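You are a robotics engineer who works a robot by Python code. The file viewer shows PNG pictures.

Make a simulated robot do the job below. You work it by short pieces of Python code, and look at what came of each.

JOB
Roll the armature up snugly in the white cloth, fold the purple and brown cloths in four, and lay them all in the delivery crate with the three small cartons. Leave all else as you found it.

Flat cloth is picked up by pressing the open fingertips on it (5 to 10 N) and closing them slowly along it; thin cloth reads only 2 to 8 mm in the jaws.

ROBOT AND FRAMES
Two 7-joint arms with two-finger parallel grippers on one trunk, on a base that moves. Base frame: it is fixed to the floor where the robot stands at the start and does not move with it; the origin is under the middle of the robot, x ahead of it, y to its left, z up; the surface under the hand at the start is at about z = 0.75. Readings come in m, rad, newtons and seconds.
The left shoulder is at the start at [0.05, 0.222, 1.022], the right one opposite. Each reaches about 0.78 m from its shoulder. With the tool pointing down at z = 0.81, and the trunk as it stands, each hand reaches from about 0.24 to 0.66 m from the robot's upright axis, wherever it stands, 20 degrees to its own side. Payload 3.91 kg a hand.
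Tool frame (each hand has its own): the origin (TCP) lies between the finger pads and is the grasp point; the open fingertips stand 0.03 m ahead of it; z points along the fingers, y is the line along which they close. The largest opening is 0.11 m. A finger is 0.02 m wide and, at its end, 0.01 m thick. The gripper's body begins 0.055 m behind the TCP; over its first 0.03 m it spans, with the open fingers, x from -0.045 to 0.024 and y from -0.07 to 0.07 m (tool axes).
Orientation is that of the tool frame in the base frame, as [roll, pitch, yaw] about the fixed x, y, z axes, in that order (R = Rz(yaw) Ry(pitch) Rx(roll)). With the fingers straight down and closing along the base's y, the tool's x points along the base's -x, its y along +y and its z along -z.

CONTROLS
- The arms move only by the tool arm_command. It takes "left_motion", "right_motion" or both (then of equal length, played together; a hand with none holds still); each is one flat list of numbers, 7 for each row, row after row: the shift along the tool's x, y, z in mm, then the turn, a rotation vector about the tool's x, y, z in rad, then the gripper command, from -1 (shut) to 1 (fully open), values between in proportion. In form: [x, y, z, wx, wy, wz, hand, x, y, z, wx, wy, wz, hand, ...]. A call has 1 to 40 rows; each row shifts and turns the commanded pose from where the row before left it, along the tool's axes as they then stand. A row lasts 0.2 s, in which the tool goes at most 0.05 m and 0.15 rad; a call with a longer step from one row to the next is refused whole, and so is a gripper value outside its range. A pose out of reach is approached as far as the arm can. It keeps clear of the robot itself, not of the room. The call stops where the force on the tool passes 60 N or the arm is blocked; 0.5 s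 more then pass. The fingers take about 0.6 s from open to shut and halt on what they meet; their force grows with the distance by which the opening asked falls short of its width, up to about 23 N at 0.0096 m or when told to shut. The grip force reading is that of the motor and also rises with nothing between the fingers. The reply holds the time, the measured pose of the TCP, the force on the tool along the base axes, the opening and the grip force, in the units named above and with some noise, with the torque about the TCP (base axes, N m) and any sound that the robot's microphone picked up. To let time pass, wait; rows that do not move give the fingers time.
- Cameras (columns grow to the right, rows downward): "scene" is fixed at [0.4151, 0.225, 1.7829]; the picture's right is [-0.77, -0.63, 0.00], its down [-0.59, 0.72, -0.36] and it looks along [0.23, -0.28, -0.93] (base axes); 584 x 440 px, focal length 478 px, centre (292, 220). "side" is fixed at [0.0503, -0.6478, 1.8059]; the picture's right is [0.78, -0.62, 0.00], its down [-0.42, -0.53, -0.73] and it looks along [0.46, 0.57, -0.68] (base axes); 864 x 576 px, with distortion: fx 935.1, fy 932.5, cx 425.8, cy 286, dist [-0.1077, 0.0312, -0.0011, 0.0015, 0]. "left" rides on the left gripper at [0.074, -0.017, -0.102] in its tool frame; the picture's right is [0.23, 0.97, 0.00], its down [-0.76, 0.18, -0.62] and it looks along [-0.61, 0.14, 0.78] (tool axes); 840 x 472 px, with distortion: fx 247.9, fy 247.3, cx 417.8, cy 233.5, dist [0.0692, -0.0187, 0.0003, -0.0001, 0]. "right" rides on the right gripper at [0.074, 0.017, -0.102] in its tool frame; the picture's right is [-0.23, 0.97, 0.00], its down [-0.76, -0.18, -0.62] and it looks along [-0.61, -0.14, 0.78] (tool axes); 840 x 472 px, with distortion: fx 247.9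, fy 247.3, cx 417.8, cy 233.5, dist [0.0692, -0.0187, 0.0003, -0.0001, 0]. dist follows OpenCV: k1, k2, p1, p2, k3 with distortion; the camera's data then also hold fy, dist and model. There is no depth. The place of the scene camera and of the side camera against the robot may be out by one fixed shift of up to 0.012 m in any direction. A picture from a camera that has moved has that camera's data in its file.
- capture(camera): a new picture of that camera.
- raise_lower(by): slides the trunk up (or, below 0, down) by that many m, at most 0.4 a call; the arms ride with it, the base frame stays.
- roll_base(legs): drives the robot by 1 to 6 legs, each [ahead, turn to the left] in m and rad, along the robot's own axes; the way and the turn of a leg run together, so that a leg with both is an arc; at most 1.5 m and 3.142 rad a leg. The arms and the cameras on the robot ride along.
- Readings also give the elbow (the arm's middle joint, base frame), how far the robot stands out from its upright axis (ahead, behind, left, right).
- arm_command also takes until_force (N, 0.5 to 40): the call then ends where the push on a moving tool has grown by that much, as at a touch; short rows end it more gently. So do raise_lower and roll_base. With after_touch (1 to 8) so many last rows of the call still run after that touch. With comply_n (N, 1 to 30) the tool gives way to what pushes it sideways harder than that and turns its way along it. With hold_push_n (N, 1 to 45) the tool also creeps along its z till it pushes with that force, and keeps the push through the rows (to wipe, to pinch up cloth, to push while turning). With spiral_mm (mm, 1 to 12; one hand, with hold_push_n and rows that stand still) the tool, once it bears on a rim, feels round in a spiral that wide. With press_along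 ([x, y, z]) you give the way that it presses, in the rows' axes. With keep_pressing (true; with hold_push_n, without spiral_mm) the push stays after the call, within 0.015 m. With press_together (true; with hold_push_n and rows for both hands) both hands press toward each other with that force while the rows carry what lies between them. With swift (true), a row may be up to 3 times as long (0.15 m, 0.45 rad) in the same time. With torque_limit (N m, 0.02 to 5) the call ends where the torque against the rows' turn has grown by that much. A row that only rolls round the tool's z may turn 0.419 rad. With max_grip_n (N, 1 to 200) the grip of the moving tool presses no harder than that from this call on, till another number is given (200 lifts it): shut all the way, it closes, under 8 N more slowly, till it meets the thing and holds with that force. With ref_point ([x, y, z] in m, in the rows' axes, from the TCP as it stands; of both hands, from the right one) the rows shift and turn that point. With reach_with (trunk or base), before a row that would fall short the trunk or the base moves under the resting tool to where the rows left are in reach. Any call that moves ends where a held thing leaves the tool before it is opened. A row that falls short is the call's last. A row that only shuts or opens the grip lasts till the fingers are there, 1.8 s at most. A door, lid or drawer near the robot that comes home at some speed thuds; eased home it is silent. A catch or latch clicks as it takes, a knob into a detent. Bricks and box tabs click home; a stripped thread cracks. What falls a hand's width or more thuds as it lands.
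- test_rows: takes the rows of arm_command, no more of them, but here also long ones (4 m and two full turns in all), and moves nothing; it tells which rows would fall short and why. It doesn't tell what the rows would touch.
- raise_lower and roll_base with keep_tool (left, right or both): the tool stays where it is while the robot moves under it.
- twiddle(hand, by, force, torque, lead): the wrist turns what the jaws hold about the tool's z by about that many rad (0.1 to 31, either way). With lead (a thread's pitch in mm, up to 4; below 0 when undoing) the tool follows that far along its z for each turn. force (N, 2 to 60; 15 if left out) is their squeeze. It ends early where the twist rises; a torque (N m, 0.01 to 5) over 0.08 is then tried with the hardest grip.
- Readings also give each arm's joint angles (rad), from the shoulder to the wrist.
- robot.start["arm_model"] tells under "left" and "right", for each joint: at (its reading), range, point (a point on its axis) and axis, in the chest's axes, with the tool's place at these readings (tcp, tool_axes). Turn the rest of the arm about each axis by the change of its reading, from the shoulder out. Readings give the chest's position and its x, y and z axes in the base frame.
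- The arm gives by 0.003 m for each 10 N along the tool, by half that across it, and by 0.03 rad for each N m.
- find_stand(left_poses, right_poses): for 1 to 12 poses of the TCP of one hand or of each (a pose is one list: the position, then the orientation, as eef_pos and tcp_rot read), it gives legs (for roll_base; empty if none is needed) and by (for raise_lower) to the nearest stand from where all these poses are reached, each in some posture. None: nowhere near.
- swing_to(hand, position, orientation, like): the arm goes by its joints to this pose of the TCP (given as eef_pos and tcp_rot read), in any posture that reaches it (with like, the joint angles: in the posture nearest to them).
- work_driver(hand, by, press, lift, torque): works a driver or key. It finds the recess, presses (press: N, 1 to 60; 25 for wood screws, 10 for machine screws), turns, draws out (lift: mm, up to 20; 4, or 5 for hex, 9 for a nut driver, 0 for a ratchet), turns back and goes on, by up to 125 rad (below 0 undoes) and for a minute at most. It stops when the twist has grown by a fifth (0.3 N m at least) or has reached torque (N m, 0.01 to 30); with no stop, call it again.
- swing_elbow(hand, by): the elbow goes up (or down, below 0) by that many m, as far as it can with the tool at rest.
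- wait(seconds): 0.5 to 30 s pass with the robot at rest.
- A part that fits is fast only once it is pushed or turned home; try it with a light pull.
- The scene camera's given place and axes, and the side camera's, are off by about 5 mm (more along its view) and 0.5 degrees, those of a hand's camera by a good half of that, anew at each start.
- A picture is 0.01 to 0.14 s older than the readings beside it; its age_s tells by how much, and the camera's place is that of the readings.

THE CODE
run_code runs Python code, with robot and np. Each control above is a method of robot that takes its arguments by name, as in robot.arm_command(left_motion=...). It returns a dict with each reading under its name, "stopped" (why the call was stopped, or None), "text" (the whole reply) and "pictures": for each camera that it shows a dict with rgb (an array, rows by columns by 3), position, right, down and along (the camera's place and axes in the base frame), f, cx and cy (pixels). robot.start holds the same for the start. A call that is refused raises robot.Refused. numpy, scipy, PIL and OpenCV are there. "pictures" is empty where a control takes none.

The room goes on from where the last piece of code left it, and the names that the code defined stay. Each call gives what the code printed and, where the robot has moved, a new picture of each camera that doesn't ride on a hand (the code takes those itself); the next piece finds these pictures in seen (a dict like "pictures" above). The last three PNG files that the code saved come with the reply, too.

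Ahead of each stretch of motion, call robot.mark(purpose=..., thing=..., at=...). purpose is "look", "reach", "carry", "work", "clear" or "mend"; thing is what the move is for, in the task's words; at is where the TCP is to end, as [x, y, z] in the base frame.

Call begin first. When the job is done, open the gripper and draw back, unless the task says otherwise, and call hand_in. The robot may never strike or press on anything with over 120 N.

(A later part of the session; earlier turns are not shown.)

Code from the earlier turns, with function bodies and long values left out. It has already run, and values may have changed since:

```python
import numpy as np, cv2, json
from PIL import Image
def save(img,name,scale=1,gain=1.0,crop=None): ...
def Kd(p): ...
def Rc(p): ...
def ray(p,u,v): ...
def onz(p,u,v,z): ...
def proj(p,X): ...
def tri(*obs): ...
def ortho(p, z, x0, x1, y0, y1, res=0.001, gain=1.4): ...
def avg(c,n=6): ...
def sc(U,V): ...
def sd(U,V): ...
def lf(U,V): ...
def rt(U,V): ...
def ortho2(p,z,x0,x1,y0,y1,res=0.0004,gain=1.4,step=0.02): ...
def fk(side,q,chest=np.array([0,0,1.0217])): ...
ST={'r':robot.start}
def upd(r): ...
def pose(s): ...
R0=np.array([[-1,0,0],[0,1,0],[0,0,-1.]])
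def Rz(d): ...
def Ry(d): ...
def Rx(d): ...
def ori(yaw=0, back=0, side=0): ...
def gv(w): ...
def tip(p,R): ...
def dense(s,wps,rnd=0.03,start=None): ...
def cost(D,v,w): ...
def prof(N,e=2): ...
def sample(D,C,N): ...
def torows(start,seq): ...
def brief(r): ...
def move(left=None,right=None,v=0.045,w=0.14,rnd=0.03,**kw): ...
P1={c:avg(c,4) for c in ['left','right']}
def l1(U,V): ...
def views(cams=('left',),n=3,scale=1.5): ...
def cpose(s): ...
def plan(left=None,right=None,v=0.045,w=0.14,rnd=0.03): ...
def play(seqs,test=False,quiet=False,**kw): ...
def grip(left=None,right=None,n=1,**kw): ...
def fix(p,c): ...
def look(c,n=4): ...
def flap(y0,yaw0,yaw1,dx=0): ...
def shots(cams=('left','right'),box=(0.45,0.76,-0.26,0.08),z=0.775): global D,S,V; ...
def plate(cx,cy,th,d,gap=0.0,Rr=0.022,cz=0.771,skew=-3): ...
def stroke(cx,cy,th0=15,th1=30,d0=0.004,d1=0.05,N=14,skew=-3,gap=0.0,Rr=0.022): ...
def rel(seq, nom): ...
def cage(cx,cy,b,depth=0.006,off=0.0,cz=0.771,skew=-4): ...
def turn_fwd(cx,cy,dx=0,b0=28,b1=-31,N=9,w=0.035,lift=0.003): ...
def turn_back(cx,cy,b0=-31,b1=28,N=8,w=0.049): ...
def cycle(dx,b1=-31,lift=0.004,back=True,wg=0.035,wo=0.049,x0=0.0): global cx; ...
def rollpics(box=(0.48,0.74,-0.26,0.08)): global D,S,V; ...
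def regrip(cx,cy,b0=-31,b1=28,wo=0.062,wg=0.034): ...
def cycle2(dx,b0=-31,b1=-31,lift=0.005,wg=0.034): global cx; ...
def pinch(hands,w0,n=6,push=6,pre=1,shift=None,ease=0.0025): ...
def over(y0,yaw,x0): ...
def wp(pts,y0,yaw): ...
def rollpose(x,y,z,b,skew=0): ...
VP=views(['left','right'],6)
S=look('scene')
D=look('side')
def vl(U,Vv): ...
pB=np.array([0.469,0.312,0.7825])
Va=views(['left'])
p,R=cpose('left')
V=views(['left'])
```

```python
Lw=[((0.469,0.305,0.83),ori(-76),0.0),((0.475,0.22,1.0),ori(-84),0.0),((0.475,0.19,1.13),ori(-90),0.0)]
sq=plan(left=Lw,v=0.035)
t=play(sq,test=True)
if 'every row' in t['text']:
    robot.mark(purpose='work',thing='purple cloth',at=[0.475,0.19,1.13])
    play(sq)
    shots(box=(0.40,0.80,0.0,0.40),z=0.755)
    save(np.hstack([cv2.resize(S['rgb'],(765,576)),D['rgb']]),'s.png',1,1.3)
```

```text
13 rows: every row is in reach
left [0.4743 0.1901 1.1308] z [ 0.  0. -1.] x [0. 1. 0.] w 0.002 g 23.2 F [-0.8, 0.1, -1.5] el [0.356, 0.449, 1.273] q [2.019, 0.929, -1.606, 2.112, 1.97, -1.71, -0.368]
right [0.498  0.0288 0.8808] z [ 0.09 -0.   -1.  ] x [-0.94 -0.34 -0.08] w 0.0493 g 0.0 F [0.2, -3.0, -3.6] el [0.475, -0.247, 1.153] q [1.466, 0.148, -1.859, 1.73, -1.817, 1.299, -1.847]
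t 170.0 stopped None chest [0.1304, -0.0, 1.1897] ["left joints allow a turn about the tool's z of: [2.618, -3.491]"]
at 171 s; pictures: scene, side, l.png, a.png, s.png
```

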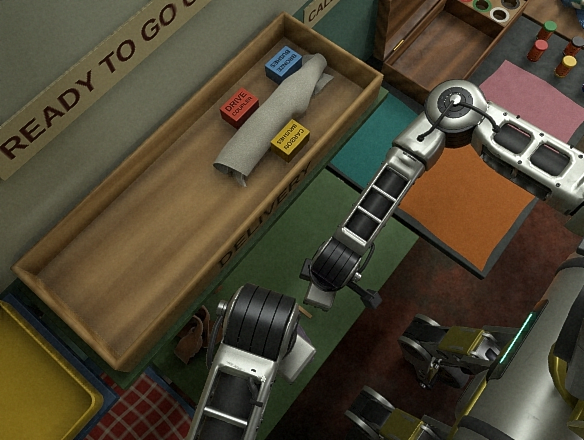

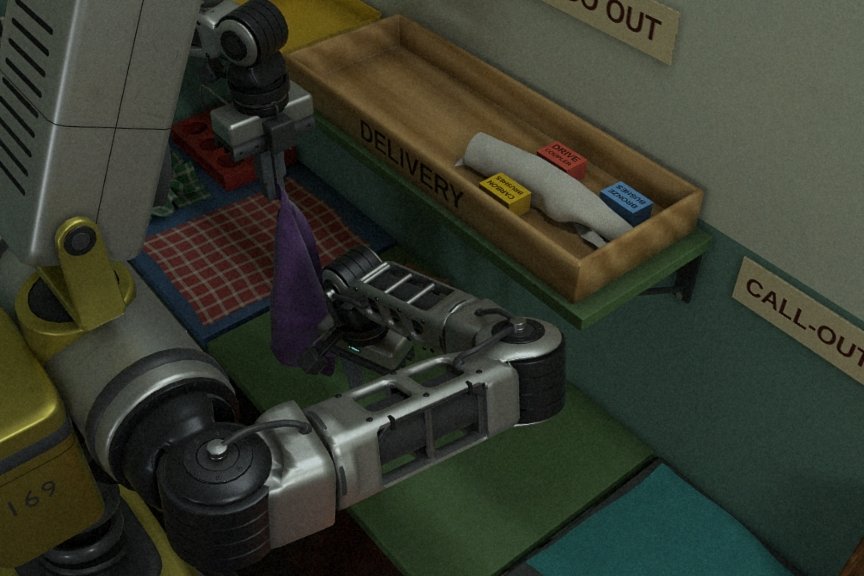

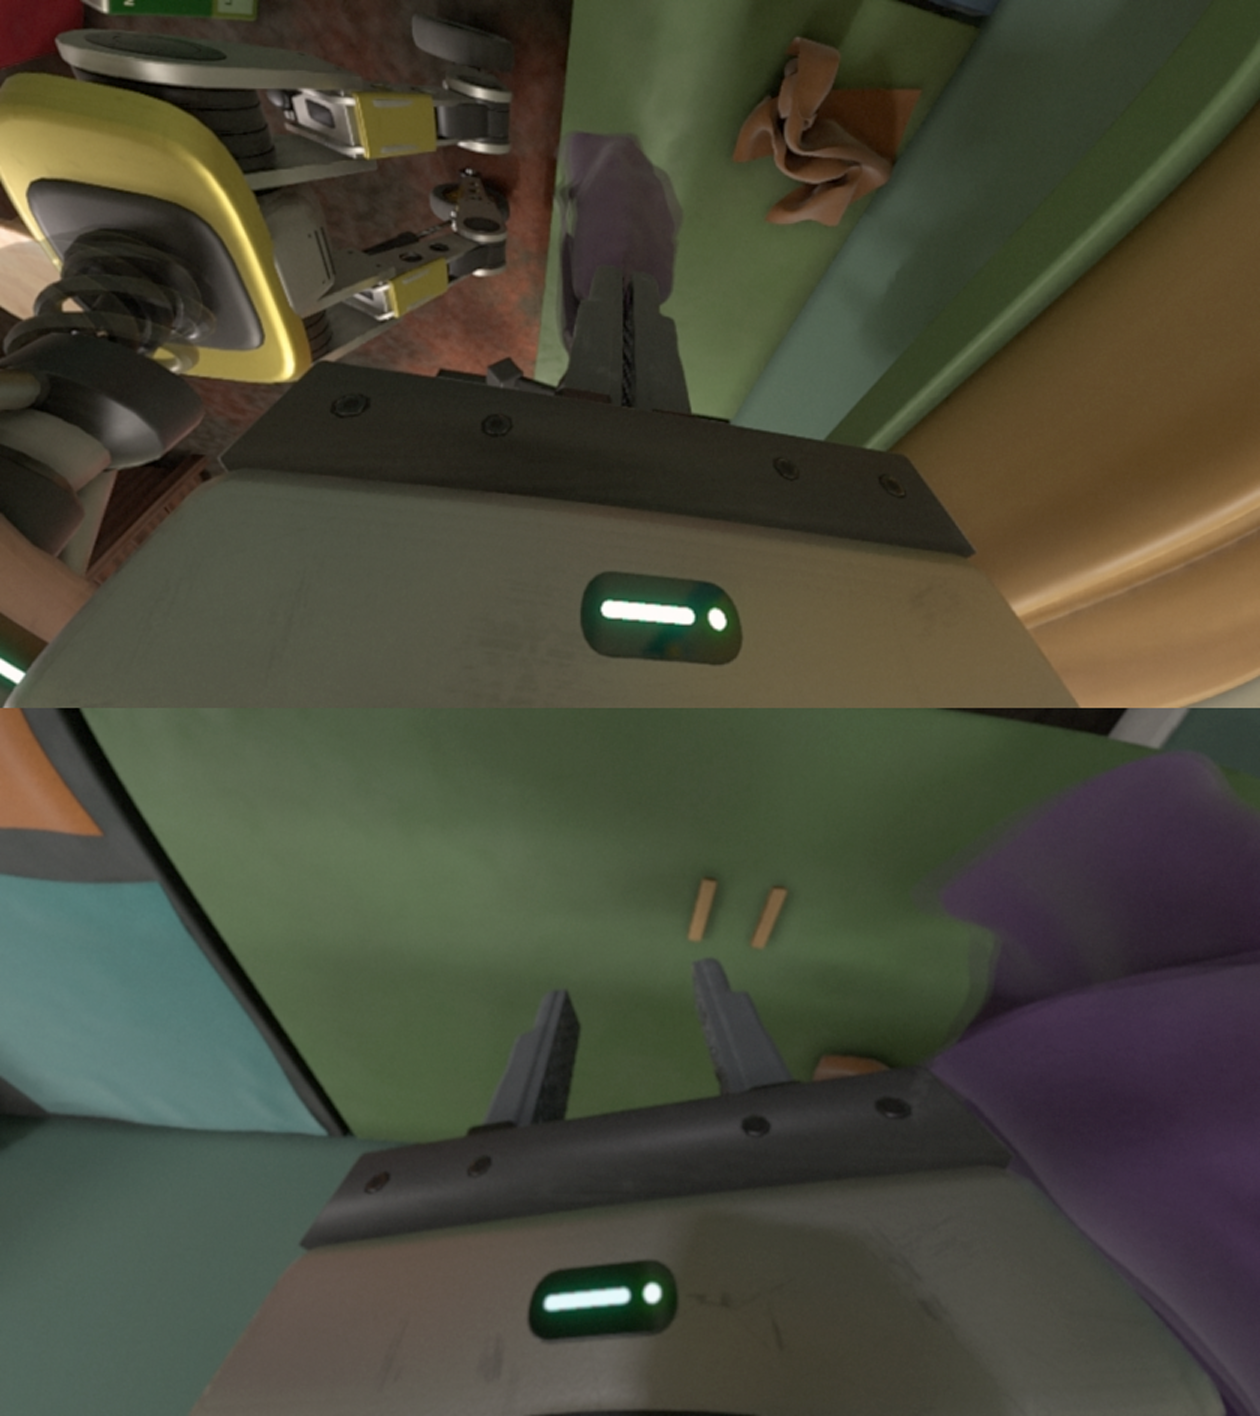

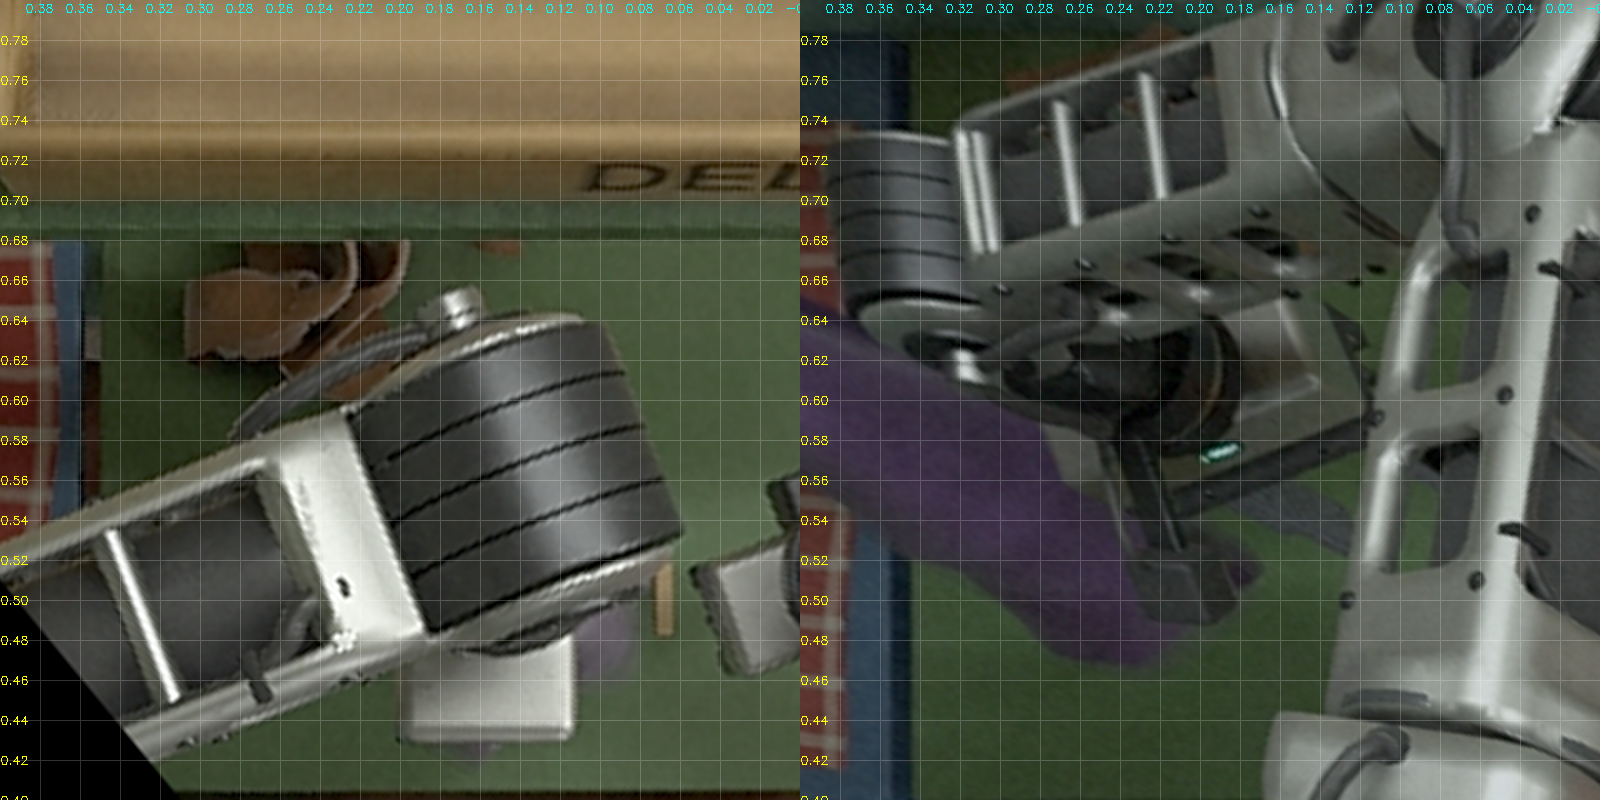

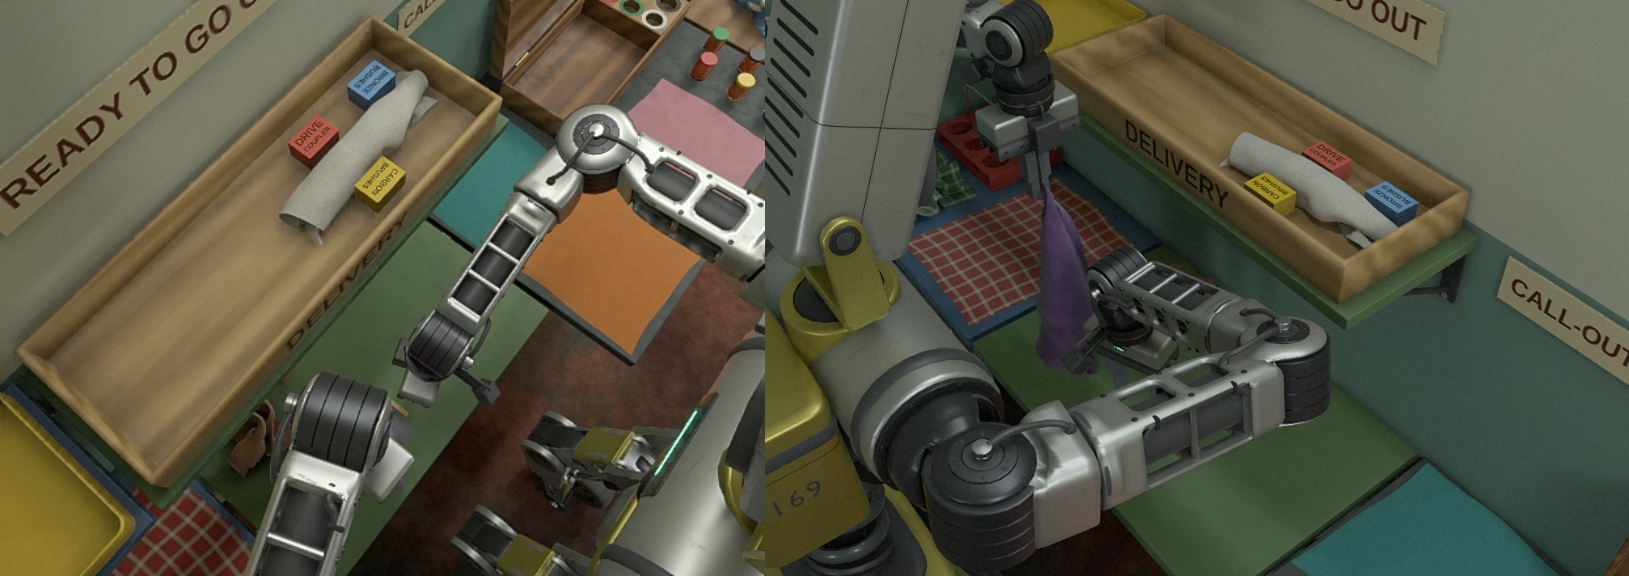

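```python
am=robot.start['arm_model']['right']
print(am.keys() if isinstance(am,dict) else am)
try:
    for j in am['joints']: print(j)
except Exception as e: print(am)
def hz(az,el,roll=0):
    # fingers point to azimuth az (deg from +x toward +y), el deg below level; camera on top when roll=0
    return Rz(az)@Ry(-(90-el))@R0@Rz(roll)
print(hz(0,90).round(2),hz(70,30).round(2))
for az,el in[(90,30),(70,30),(60,30),(70,45),(90,45),(60,10),(90,10)]:
    R=hz(az,el);p=np.array([0.475,0.19,0.88])-0.14*R[:,2]
    print(az,el,p.round(3));play(plan(right=[(p,R,0.05)]),test=True)
```

```text
dict_keys(['at', 'range', 'point', 'axis', 'slides', 'tcp', 'tool_axes'])
{'at': [1.39923, 0.78662, -1.04231, 1.92178, -1.54671, 1.99352, -2.03348], 'range': [[-1.15192, 2.96706], [-0.40143, 2.56563], [-2.56563, 2.56563], [0.03491, 2.51327], [-2.86234, 2.86234], [-2.00713, 2.00713], [-3.00197, 3.00197]], 'point': [[0.05, -0.1578, 0.0], [0.05, -0.2222, 0.0], [0.1121, -0.2855, -0.0108], [0.2709, -0.4207, -0.028], [0.3262, -0.3546, 0.0102], [0.406, -0.1948, 0.0905], [0.4059, -0.1948, 0.0355]], 'axis': [[0.0, -1.0, 0.0], [-0.1707, 0.0, -0.9853], [0.6958, -0.708, -0.1205], [-0.2044, -0.3561, 0.9118], [0.4073, 0.8161, 0.41], [-0.8948, 0.4465, 0.0001], [-0.0002, -0.0001, -1.0]], 'slides': [False, False, False, False, False, False, False], 'tcp': [0.4059, -0.1948, -0.0995], 'tool_axes': [[-1.0, 0.0002, 0.0002], [0.0002, 1.0, -0.0001], [-0.0002, -0.0001, -1.0]]}
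[[-1.  0.  0.]
 [ 0.  1.  0.]
 [ 0.  0. -1.]] [[-0.17 -0.94  0.3 ]
 [-0.47  0.34  0.81]
 [-0.87  0.   -0.5 ]]
90 30 [0.475 0.069 0.95 ]
13 rows: every row is in reach
70 30 [0.434 0.076 0.95 ]
12 rows: every row is in reach
60 30 [0.414 0.085 0.95 ]
11 rows: right hand would fall short: row 9, 10, 11 (row 9: joint 5 at its end (1 is at the shoulder); short by 0.011 m and 0.105 rad; another posture of the arm reaches the last pose; with reach_with the robot looks for a place from which the rows are in reach)
70 45 [0.441 0.097 0.979]
10 rows: every row is in reach
90 45 [0.475 0.091 0.979]
12 rows: every row is in reach
60 10 [0.406 0.071 0.904]
13 rows: right hand would fall short: row 7, 8, 9, 10, 11, 12 (row 7: joint 5 at its end (1 is at the shoulder); short by 0.004 m and 0.052 rad; another posture of the arm reaches the last pose; with reach_with the robot looks for a place from which the rows are in reach)
90 10 [0.475 0.052 0.904]
15 rows: every row is in reach
at 174 s; pictures: scene, side
```

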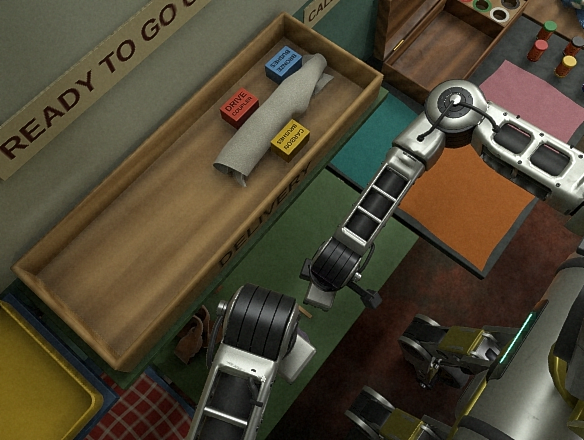

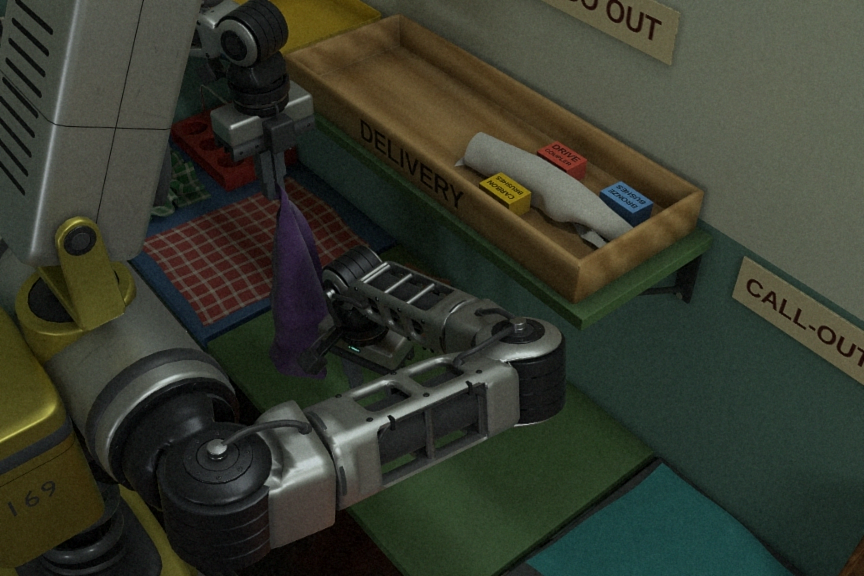

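```python
Rw=[((0.475,0.02,0.91),hz(90,5),0.05)]
sq=plan(right=Rw)
t=play(sq,test=True)
if 'every row' in t['text']:
    robot.mark(purpose='reach',thing='purple cloth',at=[0.475,0.02,0.91])
    play(sq)
    import time; time.sleep(1.0)
    V=views(('left','right'),3);S=look('scene');D=look('side')
    save(V['right']['rgb'],'r.png',2,1.5)
    save(V['left']['rgb'],'l.png',4,1.5,crop=(280,20,560,260))
    save(D['rgb'],'s.png',4,1.6,crop=(200,150,440,420))
```

```text
15 rows: every row is in reach
left [0.4743 0.1902 1.1304] z [ 0.  0. -1.] x [0. 1. 0.] w 0.002 g 22.9 F [0.8, -0.1, -1.2] el [0.356, 0.449, 1.273] q [2.021, 0.929, -1.604, 2.11, 1.97, -1.712, -0.368]
right [0.473  0.0189 0.9111] z [-0.01  1.   -0.09] x [-0.   -0.09 -1.  ] w 0.0493 g 0.0 F [1.9, -4.4, -3.0] el [0.394, -0.401, 1.082] q [1.14, 0.705, -1.951, 1.796, -2.693, -0.504, -2.637]
t 177.2 stopped None chest [0.1304, 0.0, 1.1889] ["right joints allow a turn about the tool's z of: [6.109, -0.349]"]
at 177 s; pictures: scene, side, r.png, l.png, s.png
```

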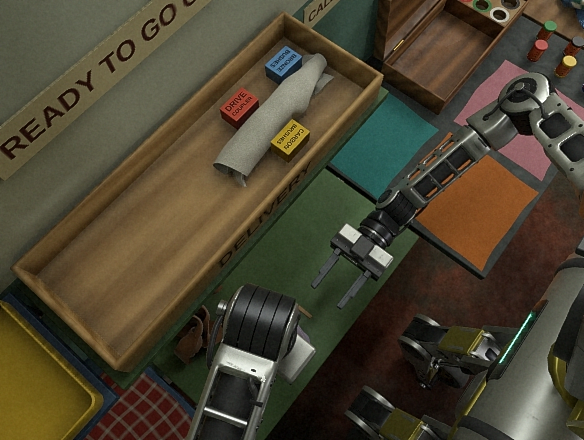

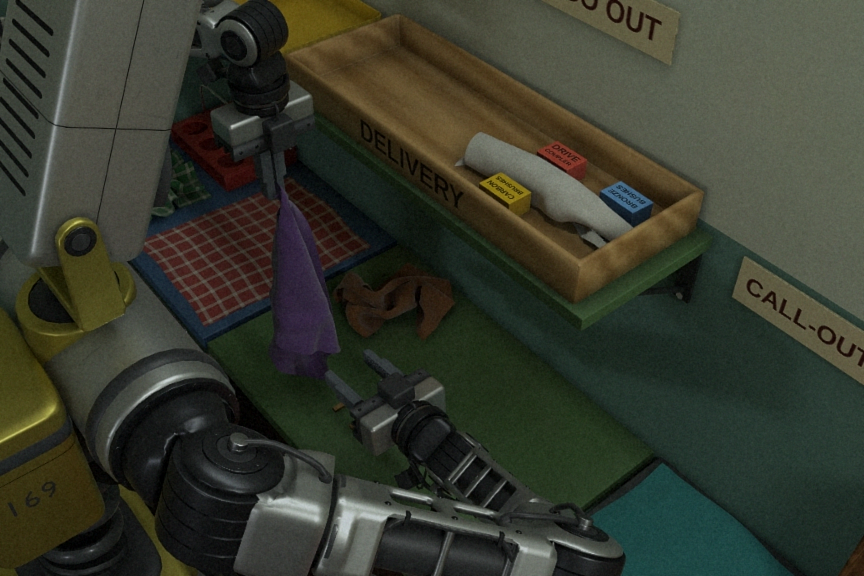

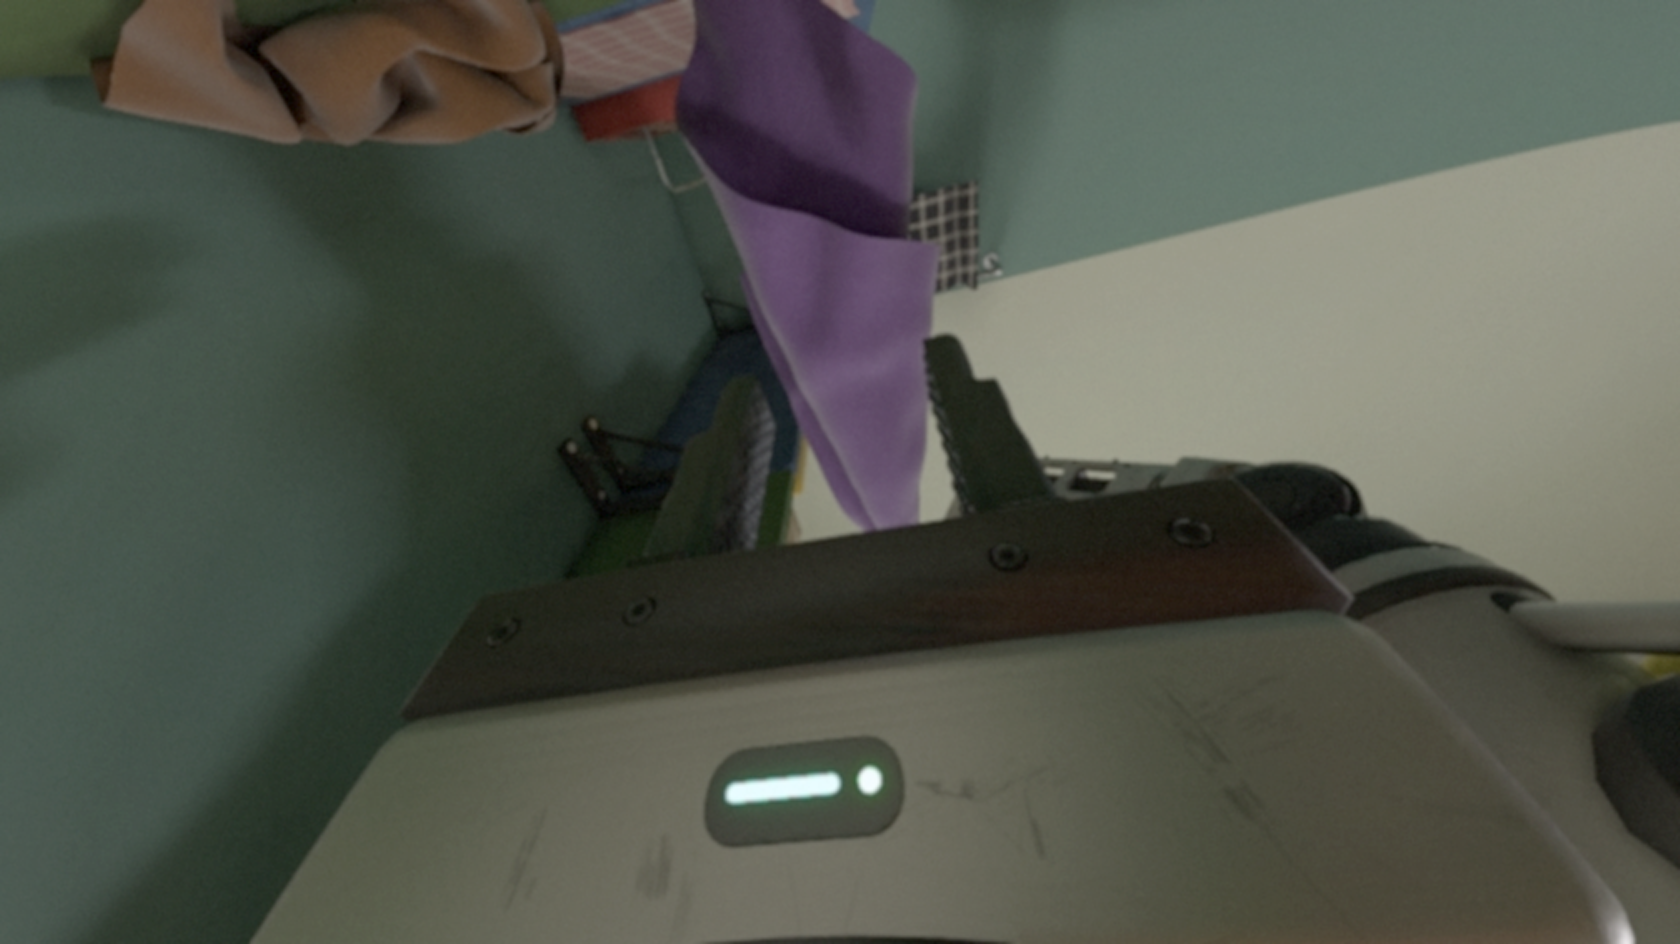

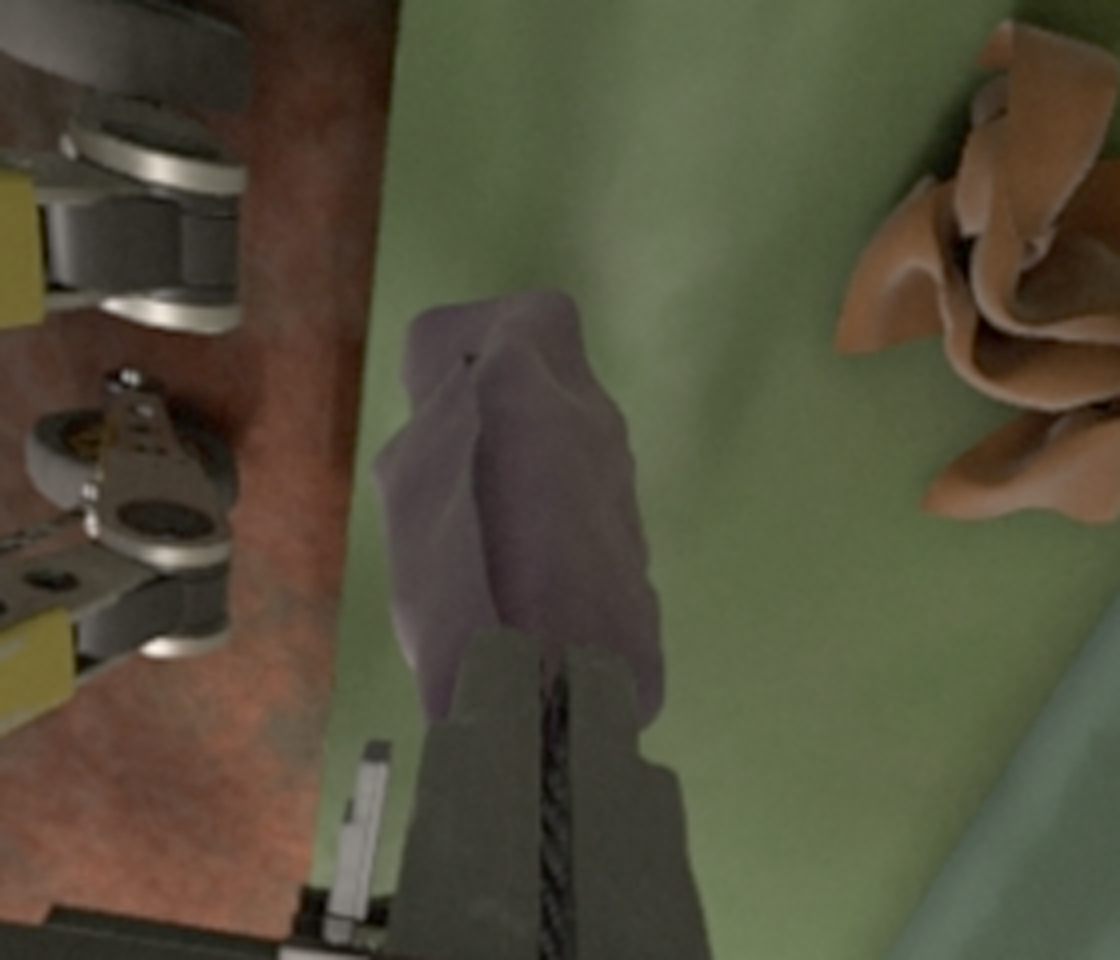

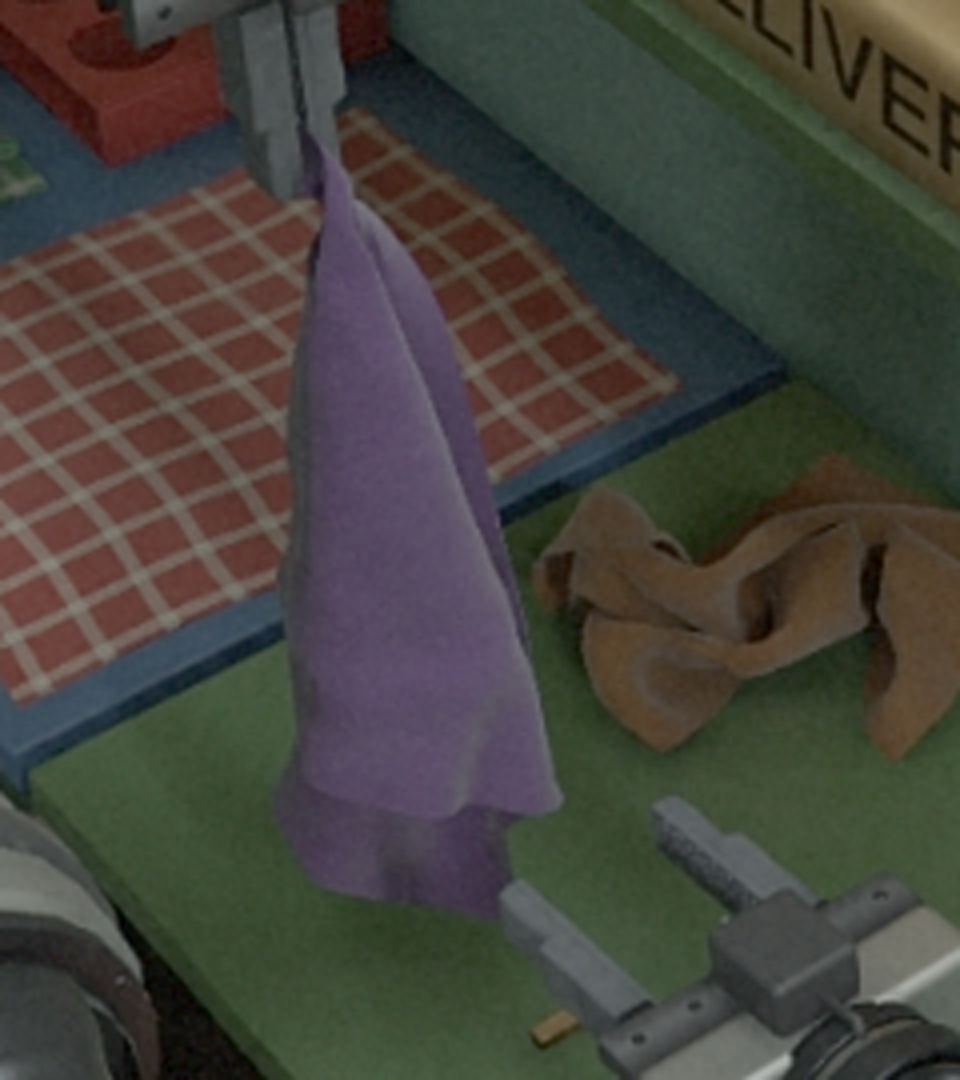

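```python
V=views(('left','right'),5);S=look('scene');D=look('side',6)
a=V['right']['rgb'][0:290,300:520]
save(a[::-1,::-1].copy(),'r.png',4,1.7)
print(tri((V['right'],467.5,122.5),(D,275,346)))
print(tri((V['right'],467.5,122.5),(V['left'],373.7,137)))
print(tri((V['right'],467.5,122.5),(D,340,350)))
print(tri((V['right'],363,95),(D,340,350)))
print(tri((V['right'],457,37),(V['left'],373.7,137)))
save(D['rgb'],'s.png',6,1.9,crop=(250,270,370,400))
save(V['left']['rgb'],'l.png',6,1.9,crop=(350,70,470,220))
```

```text
(array([0.4248, 0.1489, 0.8939]), [0.0017, 0.0017])
(array([0.4254, 0.1473, 0.8944]), [0.0012, 0.0012])
(array([0.4588, 0.0785, 0.8923]), [0.0264, 0.0264])
(array([0.5043, 0.1199, 0.8539]), [0.0025, 0.0025])
(array([0.4243, 0.1283, 0.8374]), [0.0056, 0.0056])
at 177 s; pictures: r.png, s.png, l.png
```

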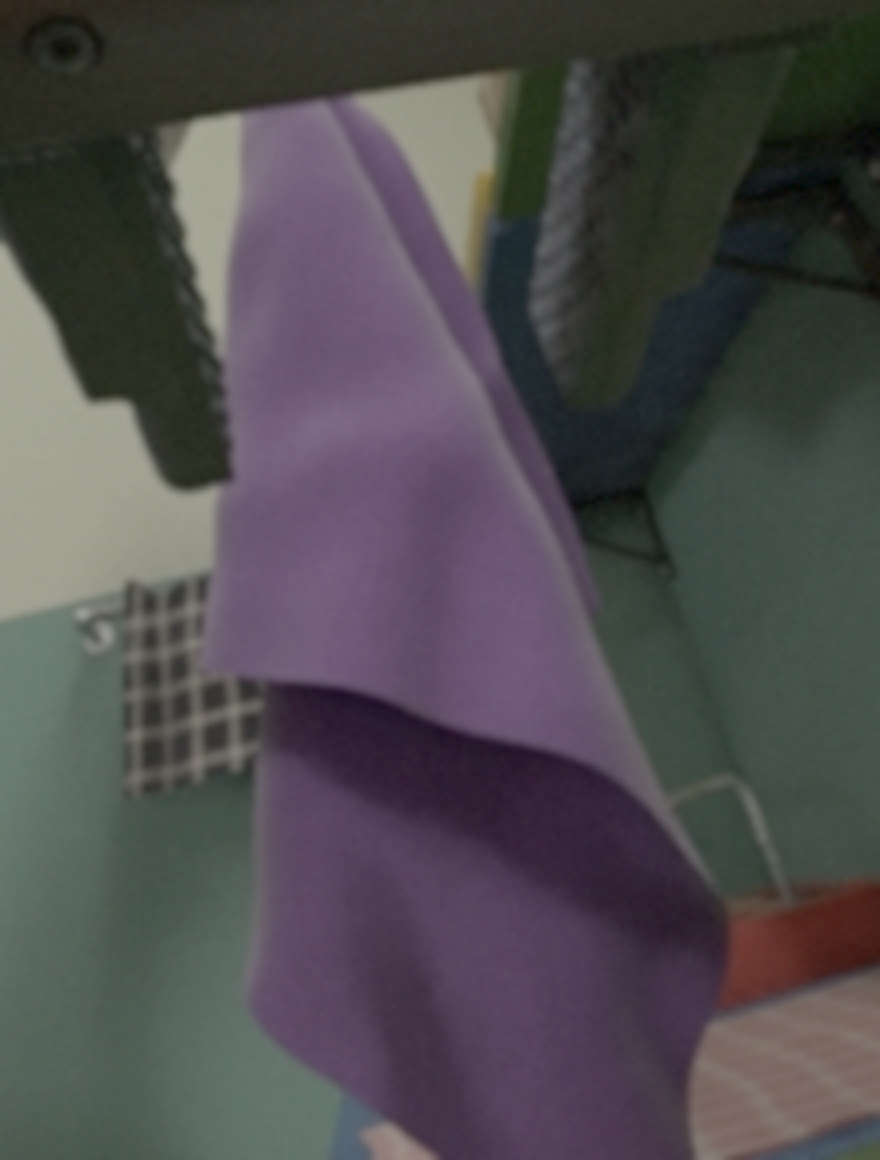

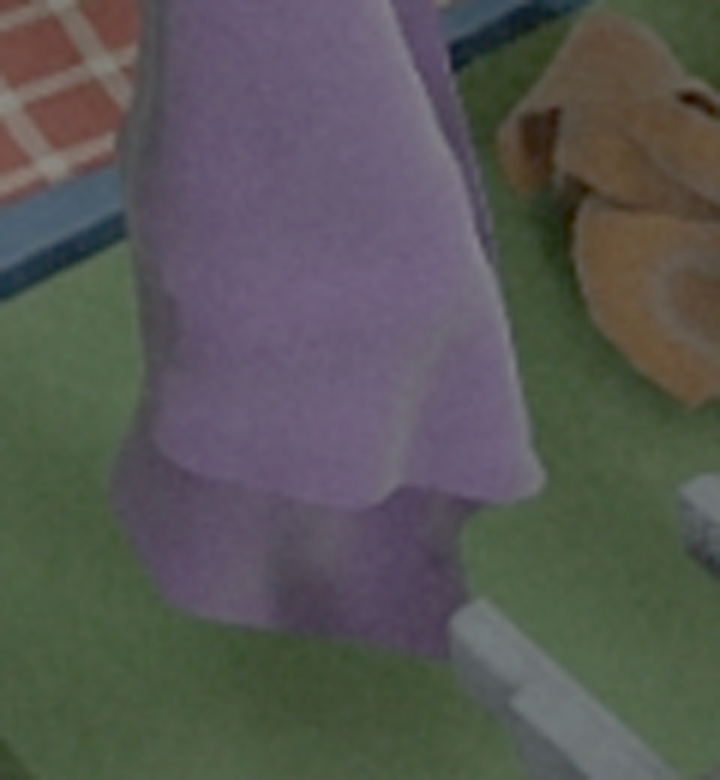

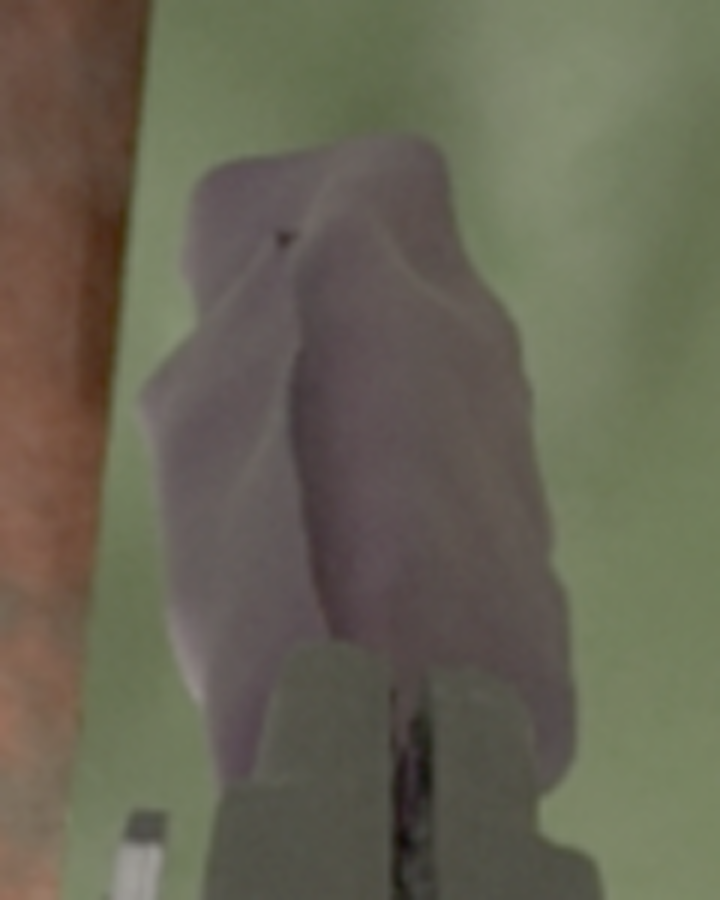

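```python
def curve3(pa,ptsa,pb,ptsb):
    B=np.array(ptsb,float);t=np.linspace(0,len(B)-1,200)
    Bd=np.stack([np.interp(t,np.arange(len(B)),B[:,i]) for i in(0,1)],1)
    for u,v in ptsa:
        rs=[tri((pa,u,v),(pb,*b)) for b in Bd];k=int(np.argmin([r[1][0] for r in rs]))
        print((u,v),Bd[k].round(1),rs[k])
rc=lambda X,Y:(520-X/4,290-Y/4)
sc=lambda X,Y:(250+X/6,270+Y/6)
lc=lambda X,Y:(350+X/6,70+Y/6)
print('front flap hem')
curve3(V['right'],[rc(205,668),rc(260,680),rc(320,685),rc(390,705),rc(450,730),rc(600,770)],D,[sc(155,435),sc(185,468),sc(260,490),sc(360,508),sc(400,487),sc(490,503),sc(540,490)])
print('second layer silhouette')
curve3(V['right'],[rc(262,720),rc(255,850),rc(250,1000),rc(330,1075),rc(430,1155)],D,[sc(140,410),sc(112,480),sc(130,545),sc(170,605),sc(300,635),sc(450,660)])
print('second layer, left cam')
curve3(V['right'],[rc(262,720),rc(255,850),rc(250,1000),rc(330,1075),rc(430,1155)],V['left'],[lc(200,320),lc(185,260),lc(190,200),lc(215,165),lc(320,145),lc(430,135)])
print('side edge, left cam')
curve3(V['right'],[rc(205,668),rc(215,580),rc(222,490),rc(228,300),rc(240,200)],V['left'],[lc(140,400),lc(155,450),lc(165,560),lc(175,640),lc(200,700),lc(220,780)])
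```

```text
front flap hem
(468.75, 123.0) [279.8 346.8] (array([0.4266, 0.1425, 0.8941]), [0.0004, 0.0004])
(455.0, 120.0) [291.3 351.1] (array([0.4381, 0.1324, 0.887 ]), [0.0, 0.0])
(440.0, 118.75) [302.2 353.3] (array([0.4498, 0.1242, 0.8819]), [0.0001, 0.0001])
(422.5, 113.75) [311.7 353.8] (array([0.4624, 0.1211, 0.875 ]), [0.0, 0.0])
(407.5, 107.5) [316.3 351.3] (array([0.4727, 0.1261, 0.8688]), [0.0, 0.0])
(370.0, 97.5) [334.7 353. ] (array([0.4971, 0.1183, 0.8557]), [0.0001, 0.0001])
second layer silhouette
(454.5, 110.0) [314.3 378.2] (array([0.4415, 0.0837, 0.8726]), [0.0, 0.0])
(456.25, 77.5) [269.5 348. ] (array([0.4283, 0.1782, 0.8615]), [0.0, 0.0])
(457.5, 40.0) [276.3 367.7] (array([0.4258, 0.1614, 0.837 ]), [0.0, 0.0])
(437.5, 21.25) [271.  358.5] (array([0.4365, 0.1963, 0.8192]), [0.0, 0.0])
(412.5, 1.25) [269.2 348.6] (array([0.4542, 0.2348, 0.7963]), [0.0, 0.0])
second layer, left cam
(454.5, 110.0) [385.   98.7] (array([0.4322, 0.1933, 0.8888]), [0.0, 0.0])
(456.25, 77.5) [382.4 119.6] (array([0.4301, 0.1616, 0.8606]), [0.0, 0.0])
(457.5, 40.0) [381.2 114.8] (array([0.4258, 0.1611, 0.837 ]), [0.0, 0.0])
(437.5, 21.25) [392.3  96.3] (array([0.4372, 0.1849, 0.8204]), [0.0001, 0.0001])
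(412.5, 1.25) [405.1  94. ] (array([0.4546, 0.189 , 0.8035]), [0.0001, 0.0001])
side edge, left cam
(468.75, 123.0) [374.9 141.9] (array([0.4264, 0.1408, 0.8936]), [0.0, 0.0])
(466.25, 145.0) [376.5 152.5] (array([0.4314, 0.1332, 0.9088]), [0.0, 0.0])
(464.5, 167.5) [377.8 165.8] (array([0.4363, 0.1222, 0.9239]), [0.0, 0.0])
(463.0, 215.0) [379.3 177.1] (array([0.443 , 0.1337, 0.9768]), [0.0, 0.0])
(460.0, 240.0) [383.2 186.4] (array([0.4501, 0.1438, 1.0143]), [0.0, 0.0])
at 177 s; pictures: none, as the robot has not moved
```

```python
def chk(**kw):
    import io,contextlib
    b=io.StringIO()
    with contextlib.redirect_stdout(b): t=play(plan(**kw),test=True)
    return b.getvalue().strip()[:400]
for roll,yw in((0,90),(0,60),(0,45),(180,-90)):
    Rw=[((0.49,0.10,0.91),hz(90,5,roll*0.5),0.03),((0.49,0.16,0.91),hz(90,5,roll),0.0),((0.45,-0.02,1.0),ori(yw,15,45),0.0),((0.42,-0.18,1.0),ori(yw,30,10),0.0),((0.60,-0.18,0.87),ori(yw,40),0.0),((0.45,-0.18,0.785),ori(yw,40),0.0)]
    print(roll,yw,chk(right=Rw))
Lw=[((0.44,0.19,1.13),ori(25),0.0),((0.45,0.15,1.1),ori(-40,15),0.0),((0.42,0.03,1.0),ori(-90,30),0.0),((0.60,0.03,0.87),ori(-90,40),0.0),((0.45,0.03,0.785),ori(-90,40),0.0)]
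print(chk(left=Lw))
```

```text
0 90 23 rows: right hand would fall short: row 10, 11, 12, 13, 21, 22, 23 (row 10: joint 4 at its end (1 is at the shoulder); short by 0.005 m and 0.017 rad; another posture of the arm reaches the last pose; with reach_with the robot looks for a place from which the rows are in reach)
0 60 24 rows: right hand would fall short: row 11, 12, 13, 14, 22, 23, 24 (row 11: joint 4 at its end (1 is at the shoulder); short by 0.012 m and 0.052 rad; another posture of the arm reaches the last pose; with reach_with the robot looks for a place from which the rows are in reach)
0 45 25 rows: right hand would fall short: row 12, 13, 14, 15, 23, 24, 25 (row 12: joint 4 at its end (1 is at the shoulder); short by 0.01 m and 0.035 rad; another posture of the arm reaches the last pose; with reach_with the robot looks for a place from which the rows are in reach)
180 -90 43 rows: right hand would fall short: row 16, 17, 18 (row 16: joint 3, 4 at its end (1 is at the shoulder); short by 0.041 m and 0.175 rad; another posture of the arm reaches the last pose; with reach_with the robot looks for a place from which the rows are in reach)
39 rows: left hand would fall short: row 36, 37, 38, 39 (row 36: the arm would meet the other arm; short by 0.017 m and 0.0 rad; another posture of the arm reaches the last pose; with reach_with the robot looks for a place from which the rows are in reach)
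at 177 s; pictures: scene, side
```

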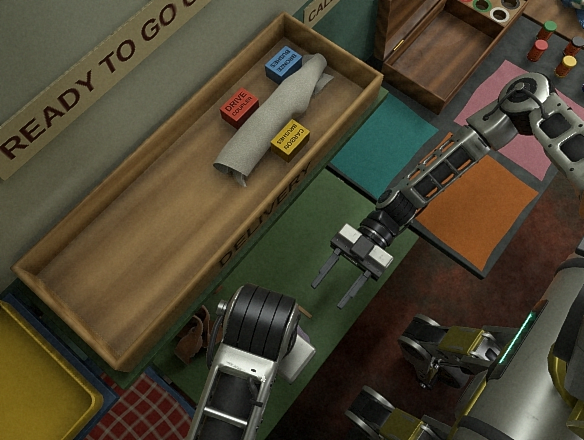

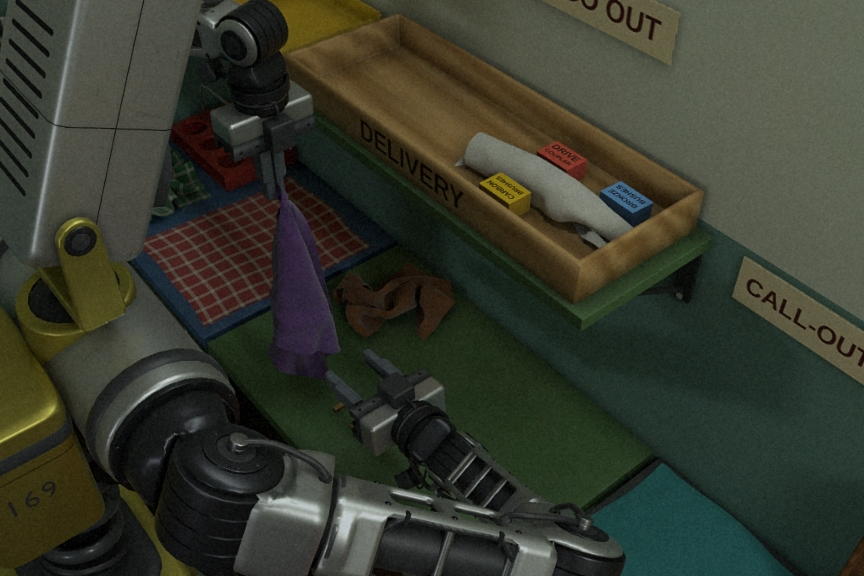

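```python
Lw=[((0.44,0.19,1.13),ori(25),0.0)]
Rw=[((0.478,0.04,0.913),hz(86,5,90),0.035),((0.483,0.07,0.915),hz(82,5,180),0.024)]
sq=plan(left=Lw,right=Rw,w=0.145)
t=play(sq,test=True)
if 'every row' in t['text']:
    robot.mark(purpose='reach',thing='purple cloth',at=[0.483,0.07,0.915])
    play(sq)
    time.sleep(1.5)
    V=views(('left','right'),3);S=look('scene');D=look('side')
    save(V['right']['rgb'],'r.png',4,1.5,crop=(270,0,570,290))
    save(V['left']['rgb'],'l.png',4,1.5,crop=(280,20,560,260))
    save(D['rgb'],'s.png',4,1.6,crop=(180,150,420,420))
```

```text
24 rows: every row is in reach
left [0.4398 0.1902 1.1305] z [ 0.  0. -1.] x [-0.91 -0.42 -0.  ] w 0.002 g 23.1 F [-2.2, 0.5, -0.3] el [0.327, 0.455, 1.304] q [2.267, 0.962, -1.822, 2.234, 2.075, -1.595, 1.665]
right [0.4808 0.0691 0.9157] z [ 0.14  0.99 -0.09] x [0.02 0.09 1.  ] w 0.0258 g 0.1 F [-0.2, -0.9, -2.4] el [0.441, -0.346, 1.11] q [1.323, 0.48, -2.208, 1.827, -1.777, -0.559, -0.227]
t 182.5 stopped None chest [0.1304, 0.0, 1.1884] ["left joints allow a turn about the tool's z of: [4.712, -1.396]", "right joints allow a turn about the tool's z of: [3.142, -3.491]"]
at 185 s; pictures: scene, side, r.png, l.png, s.png
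```

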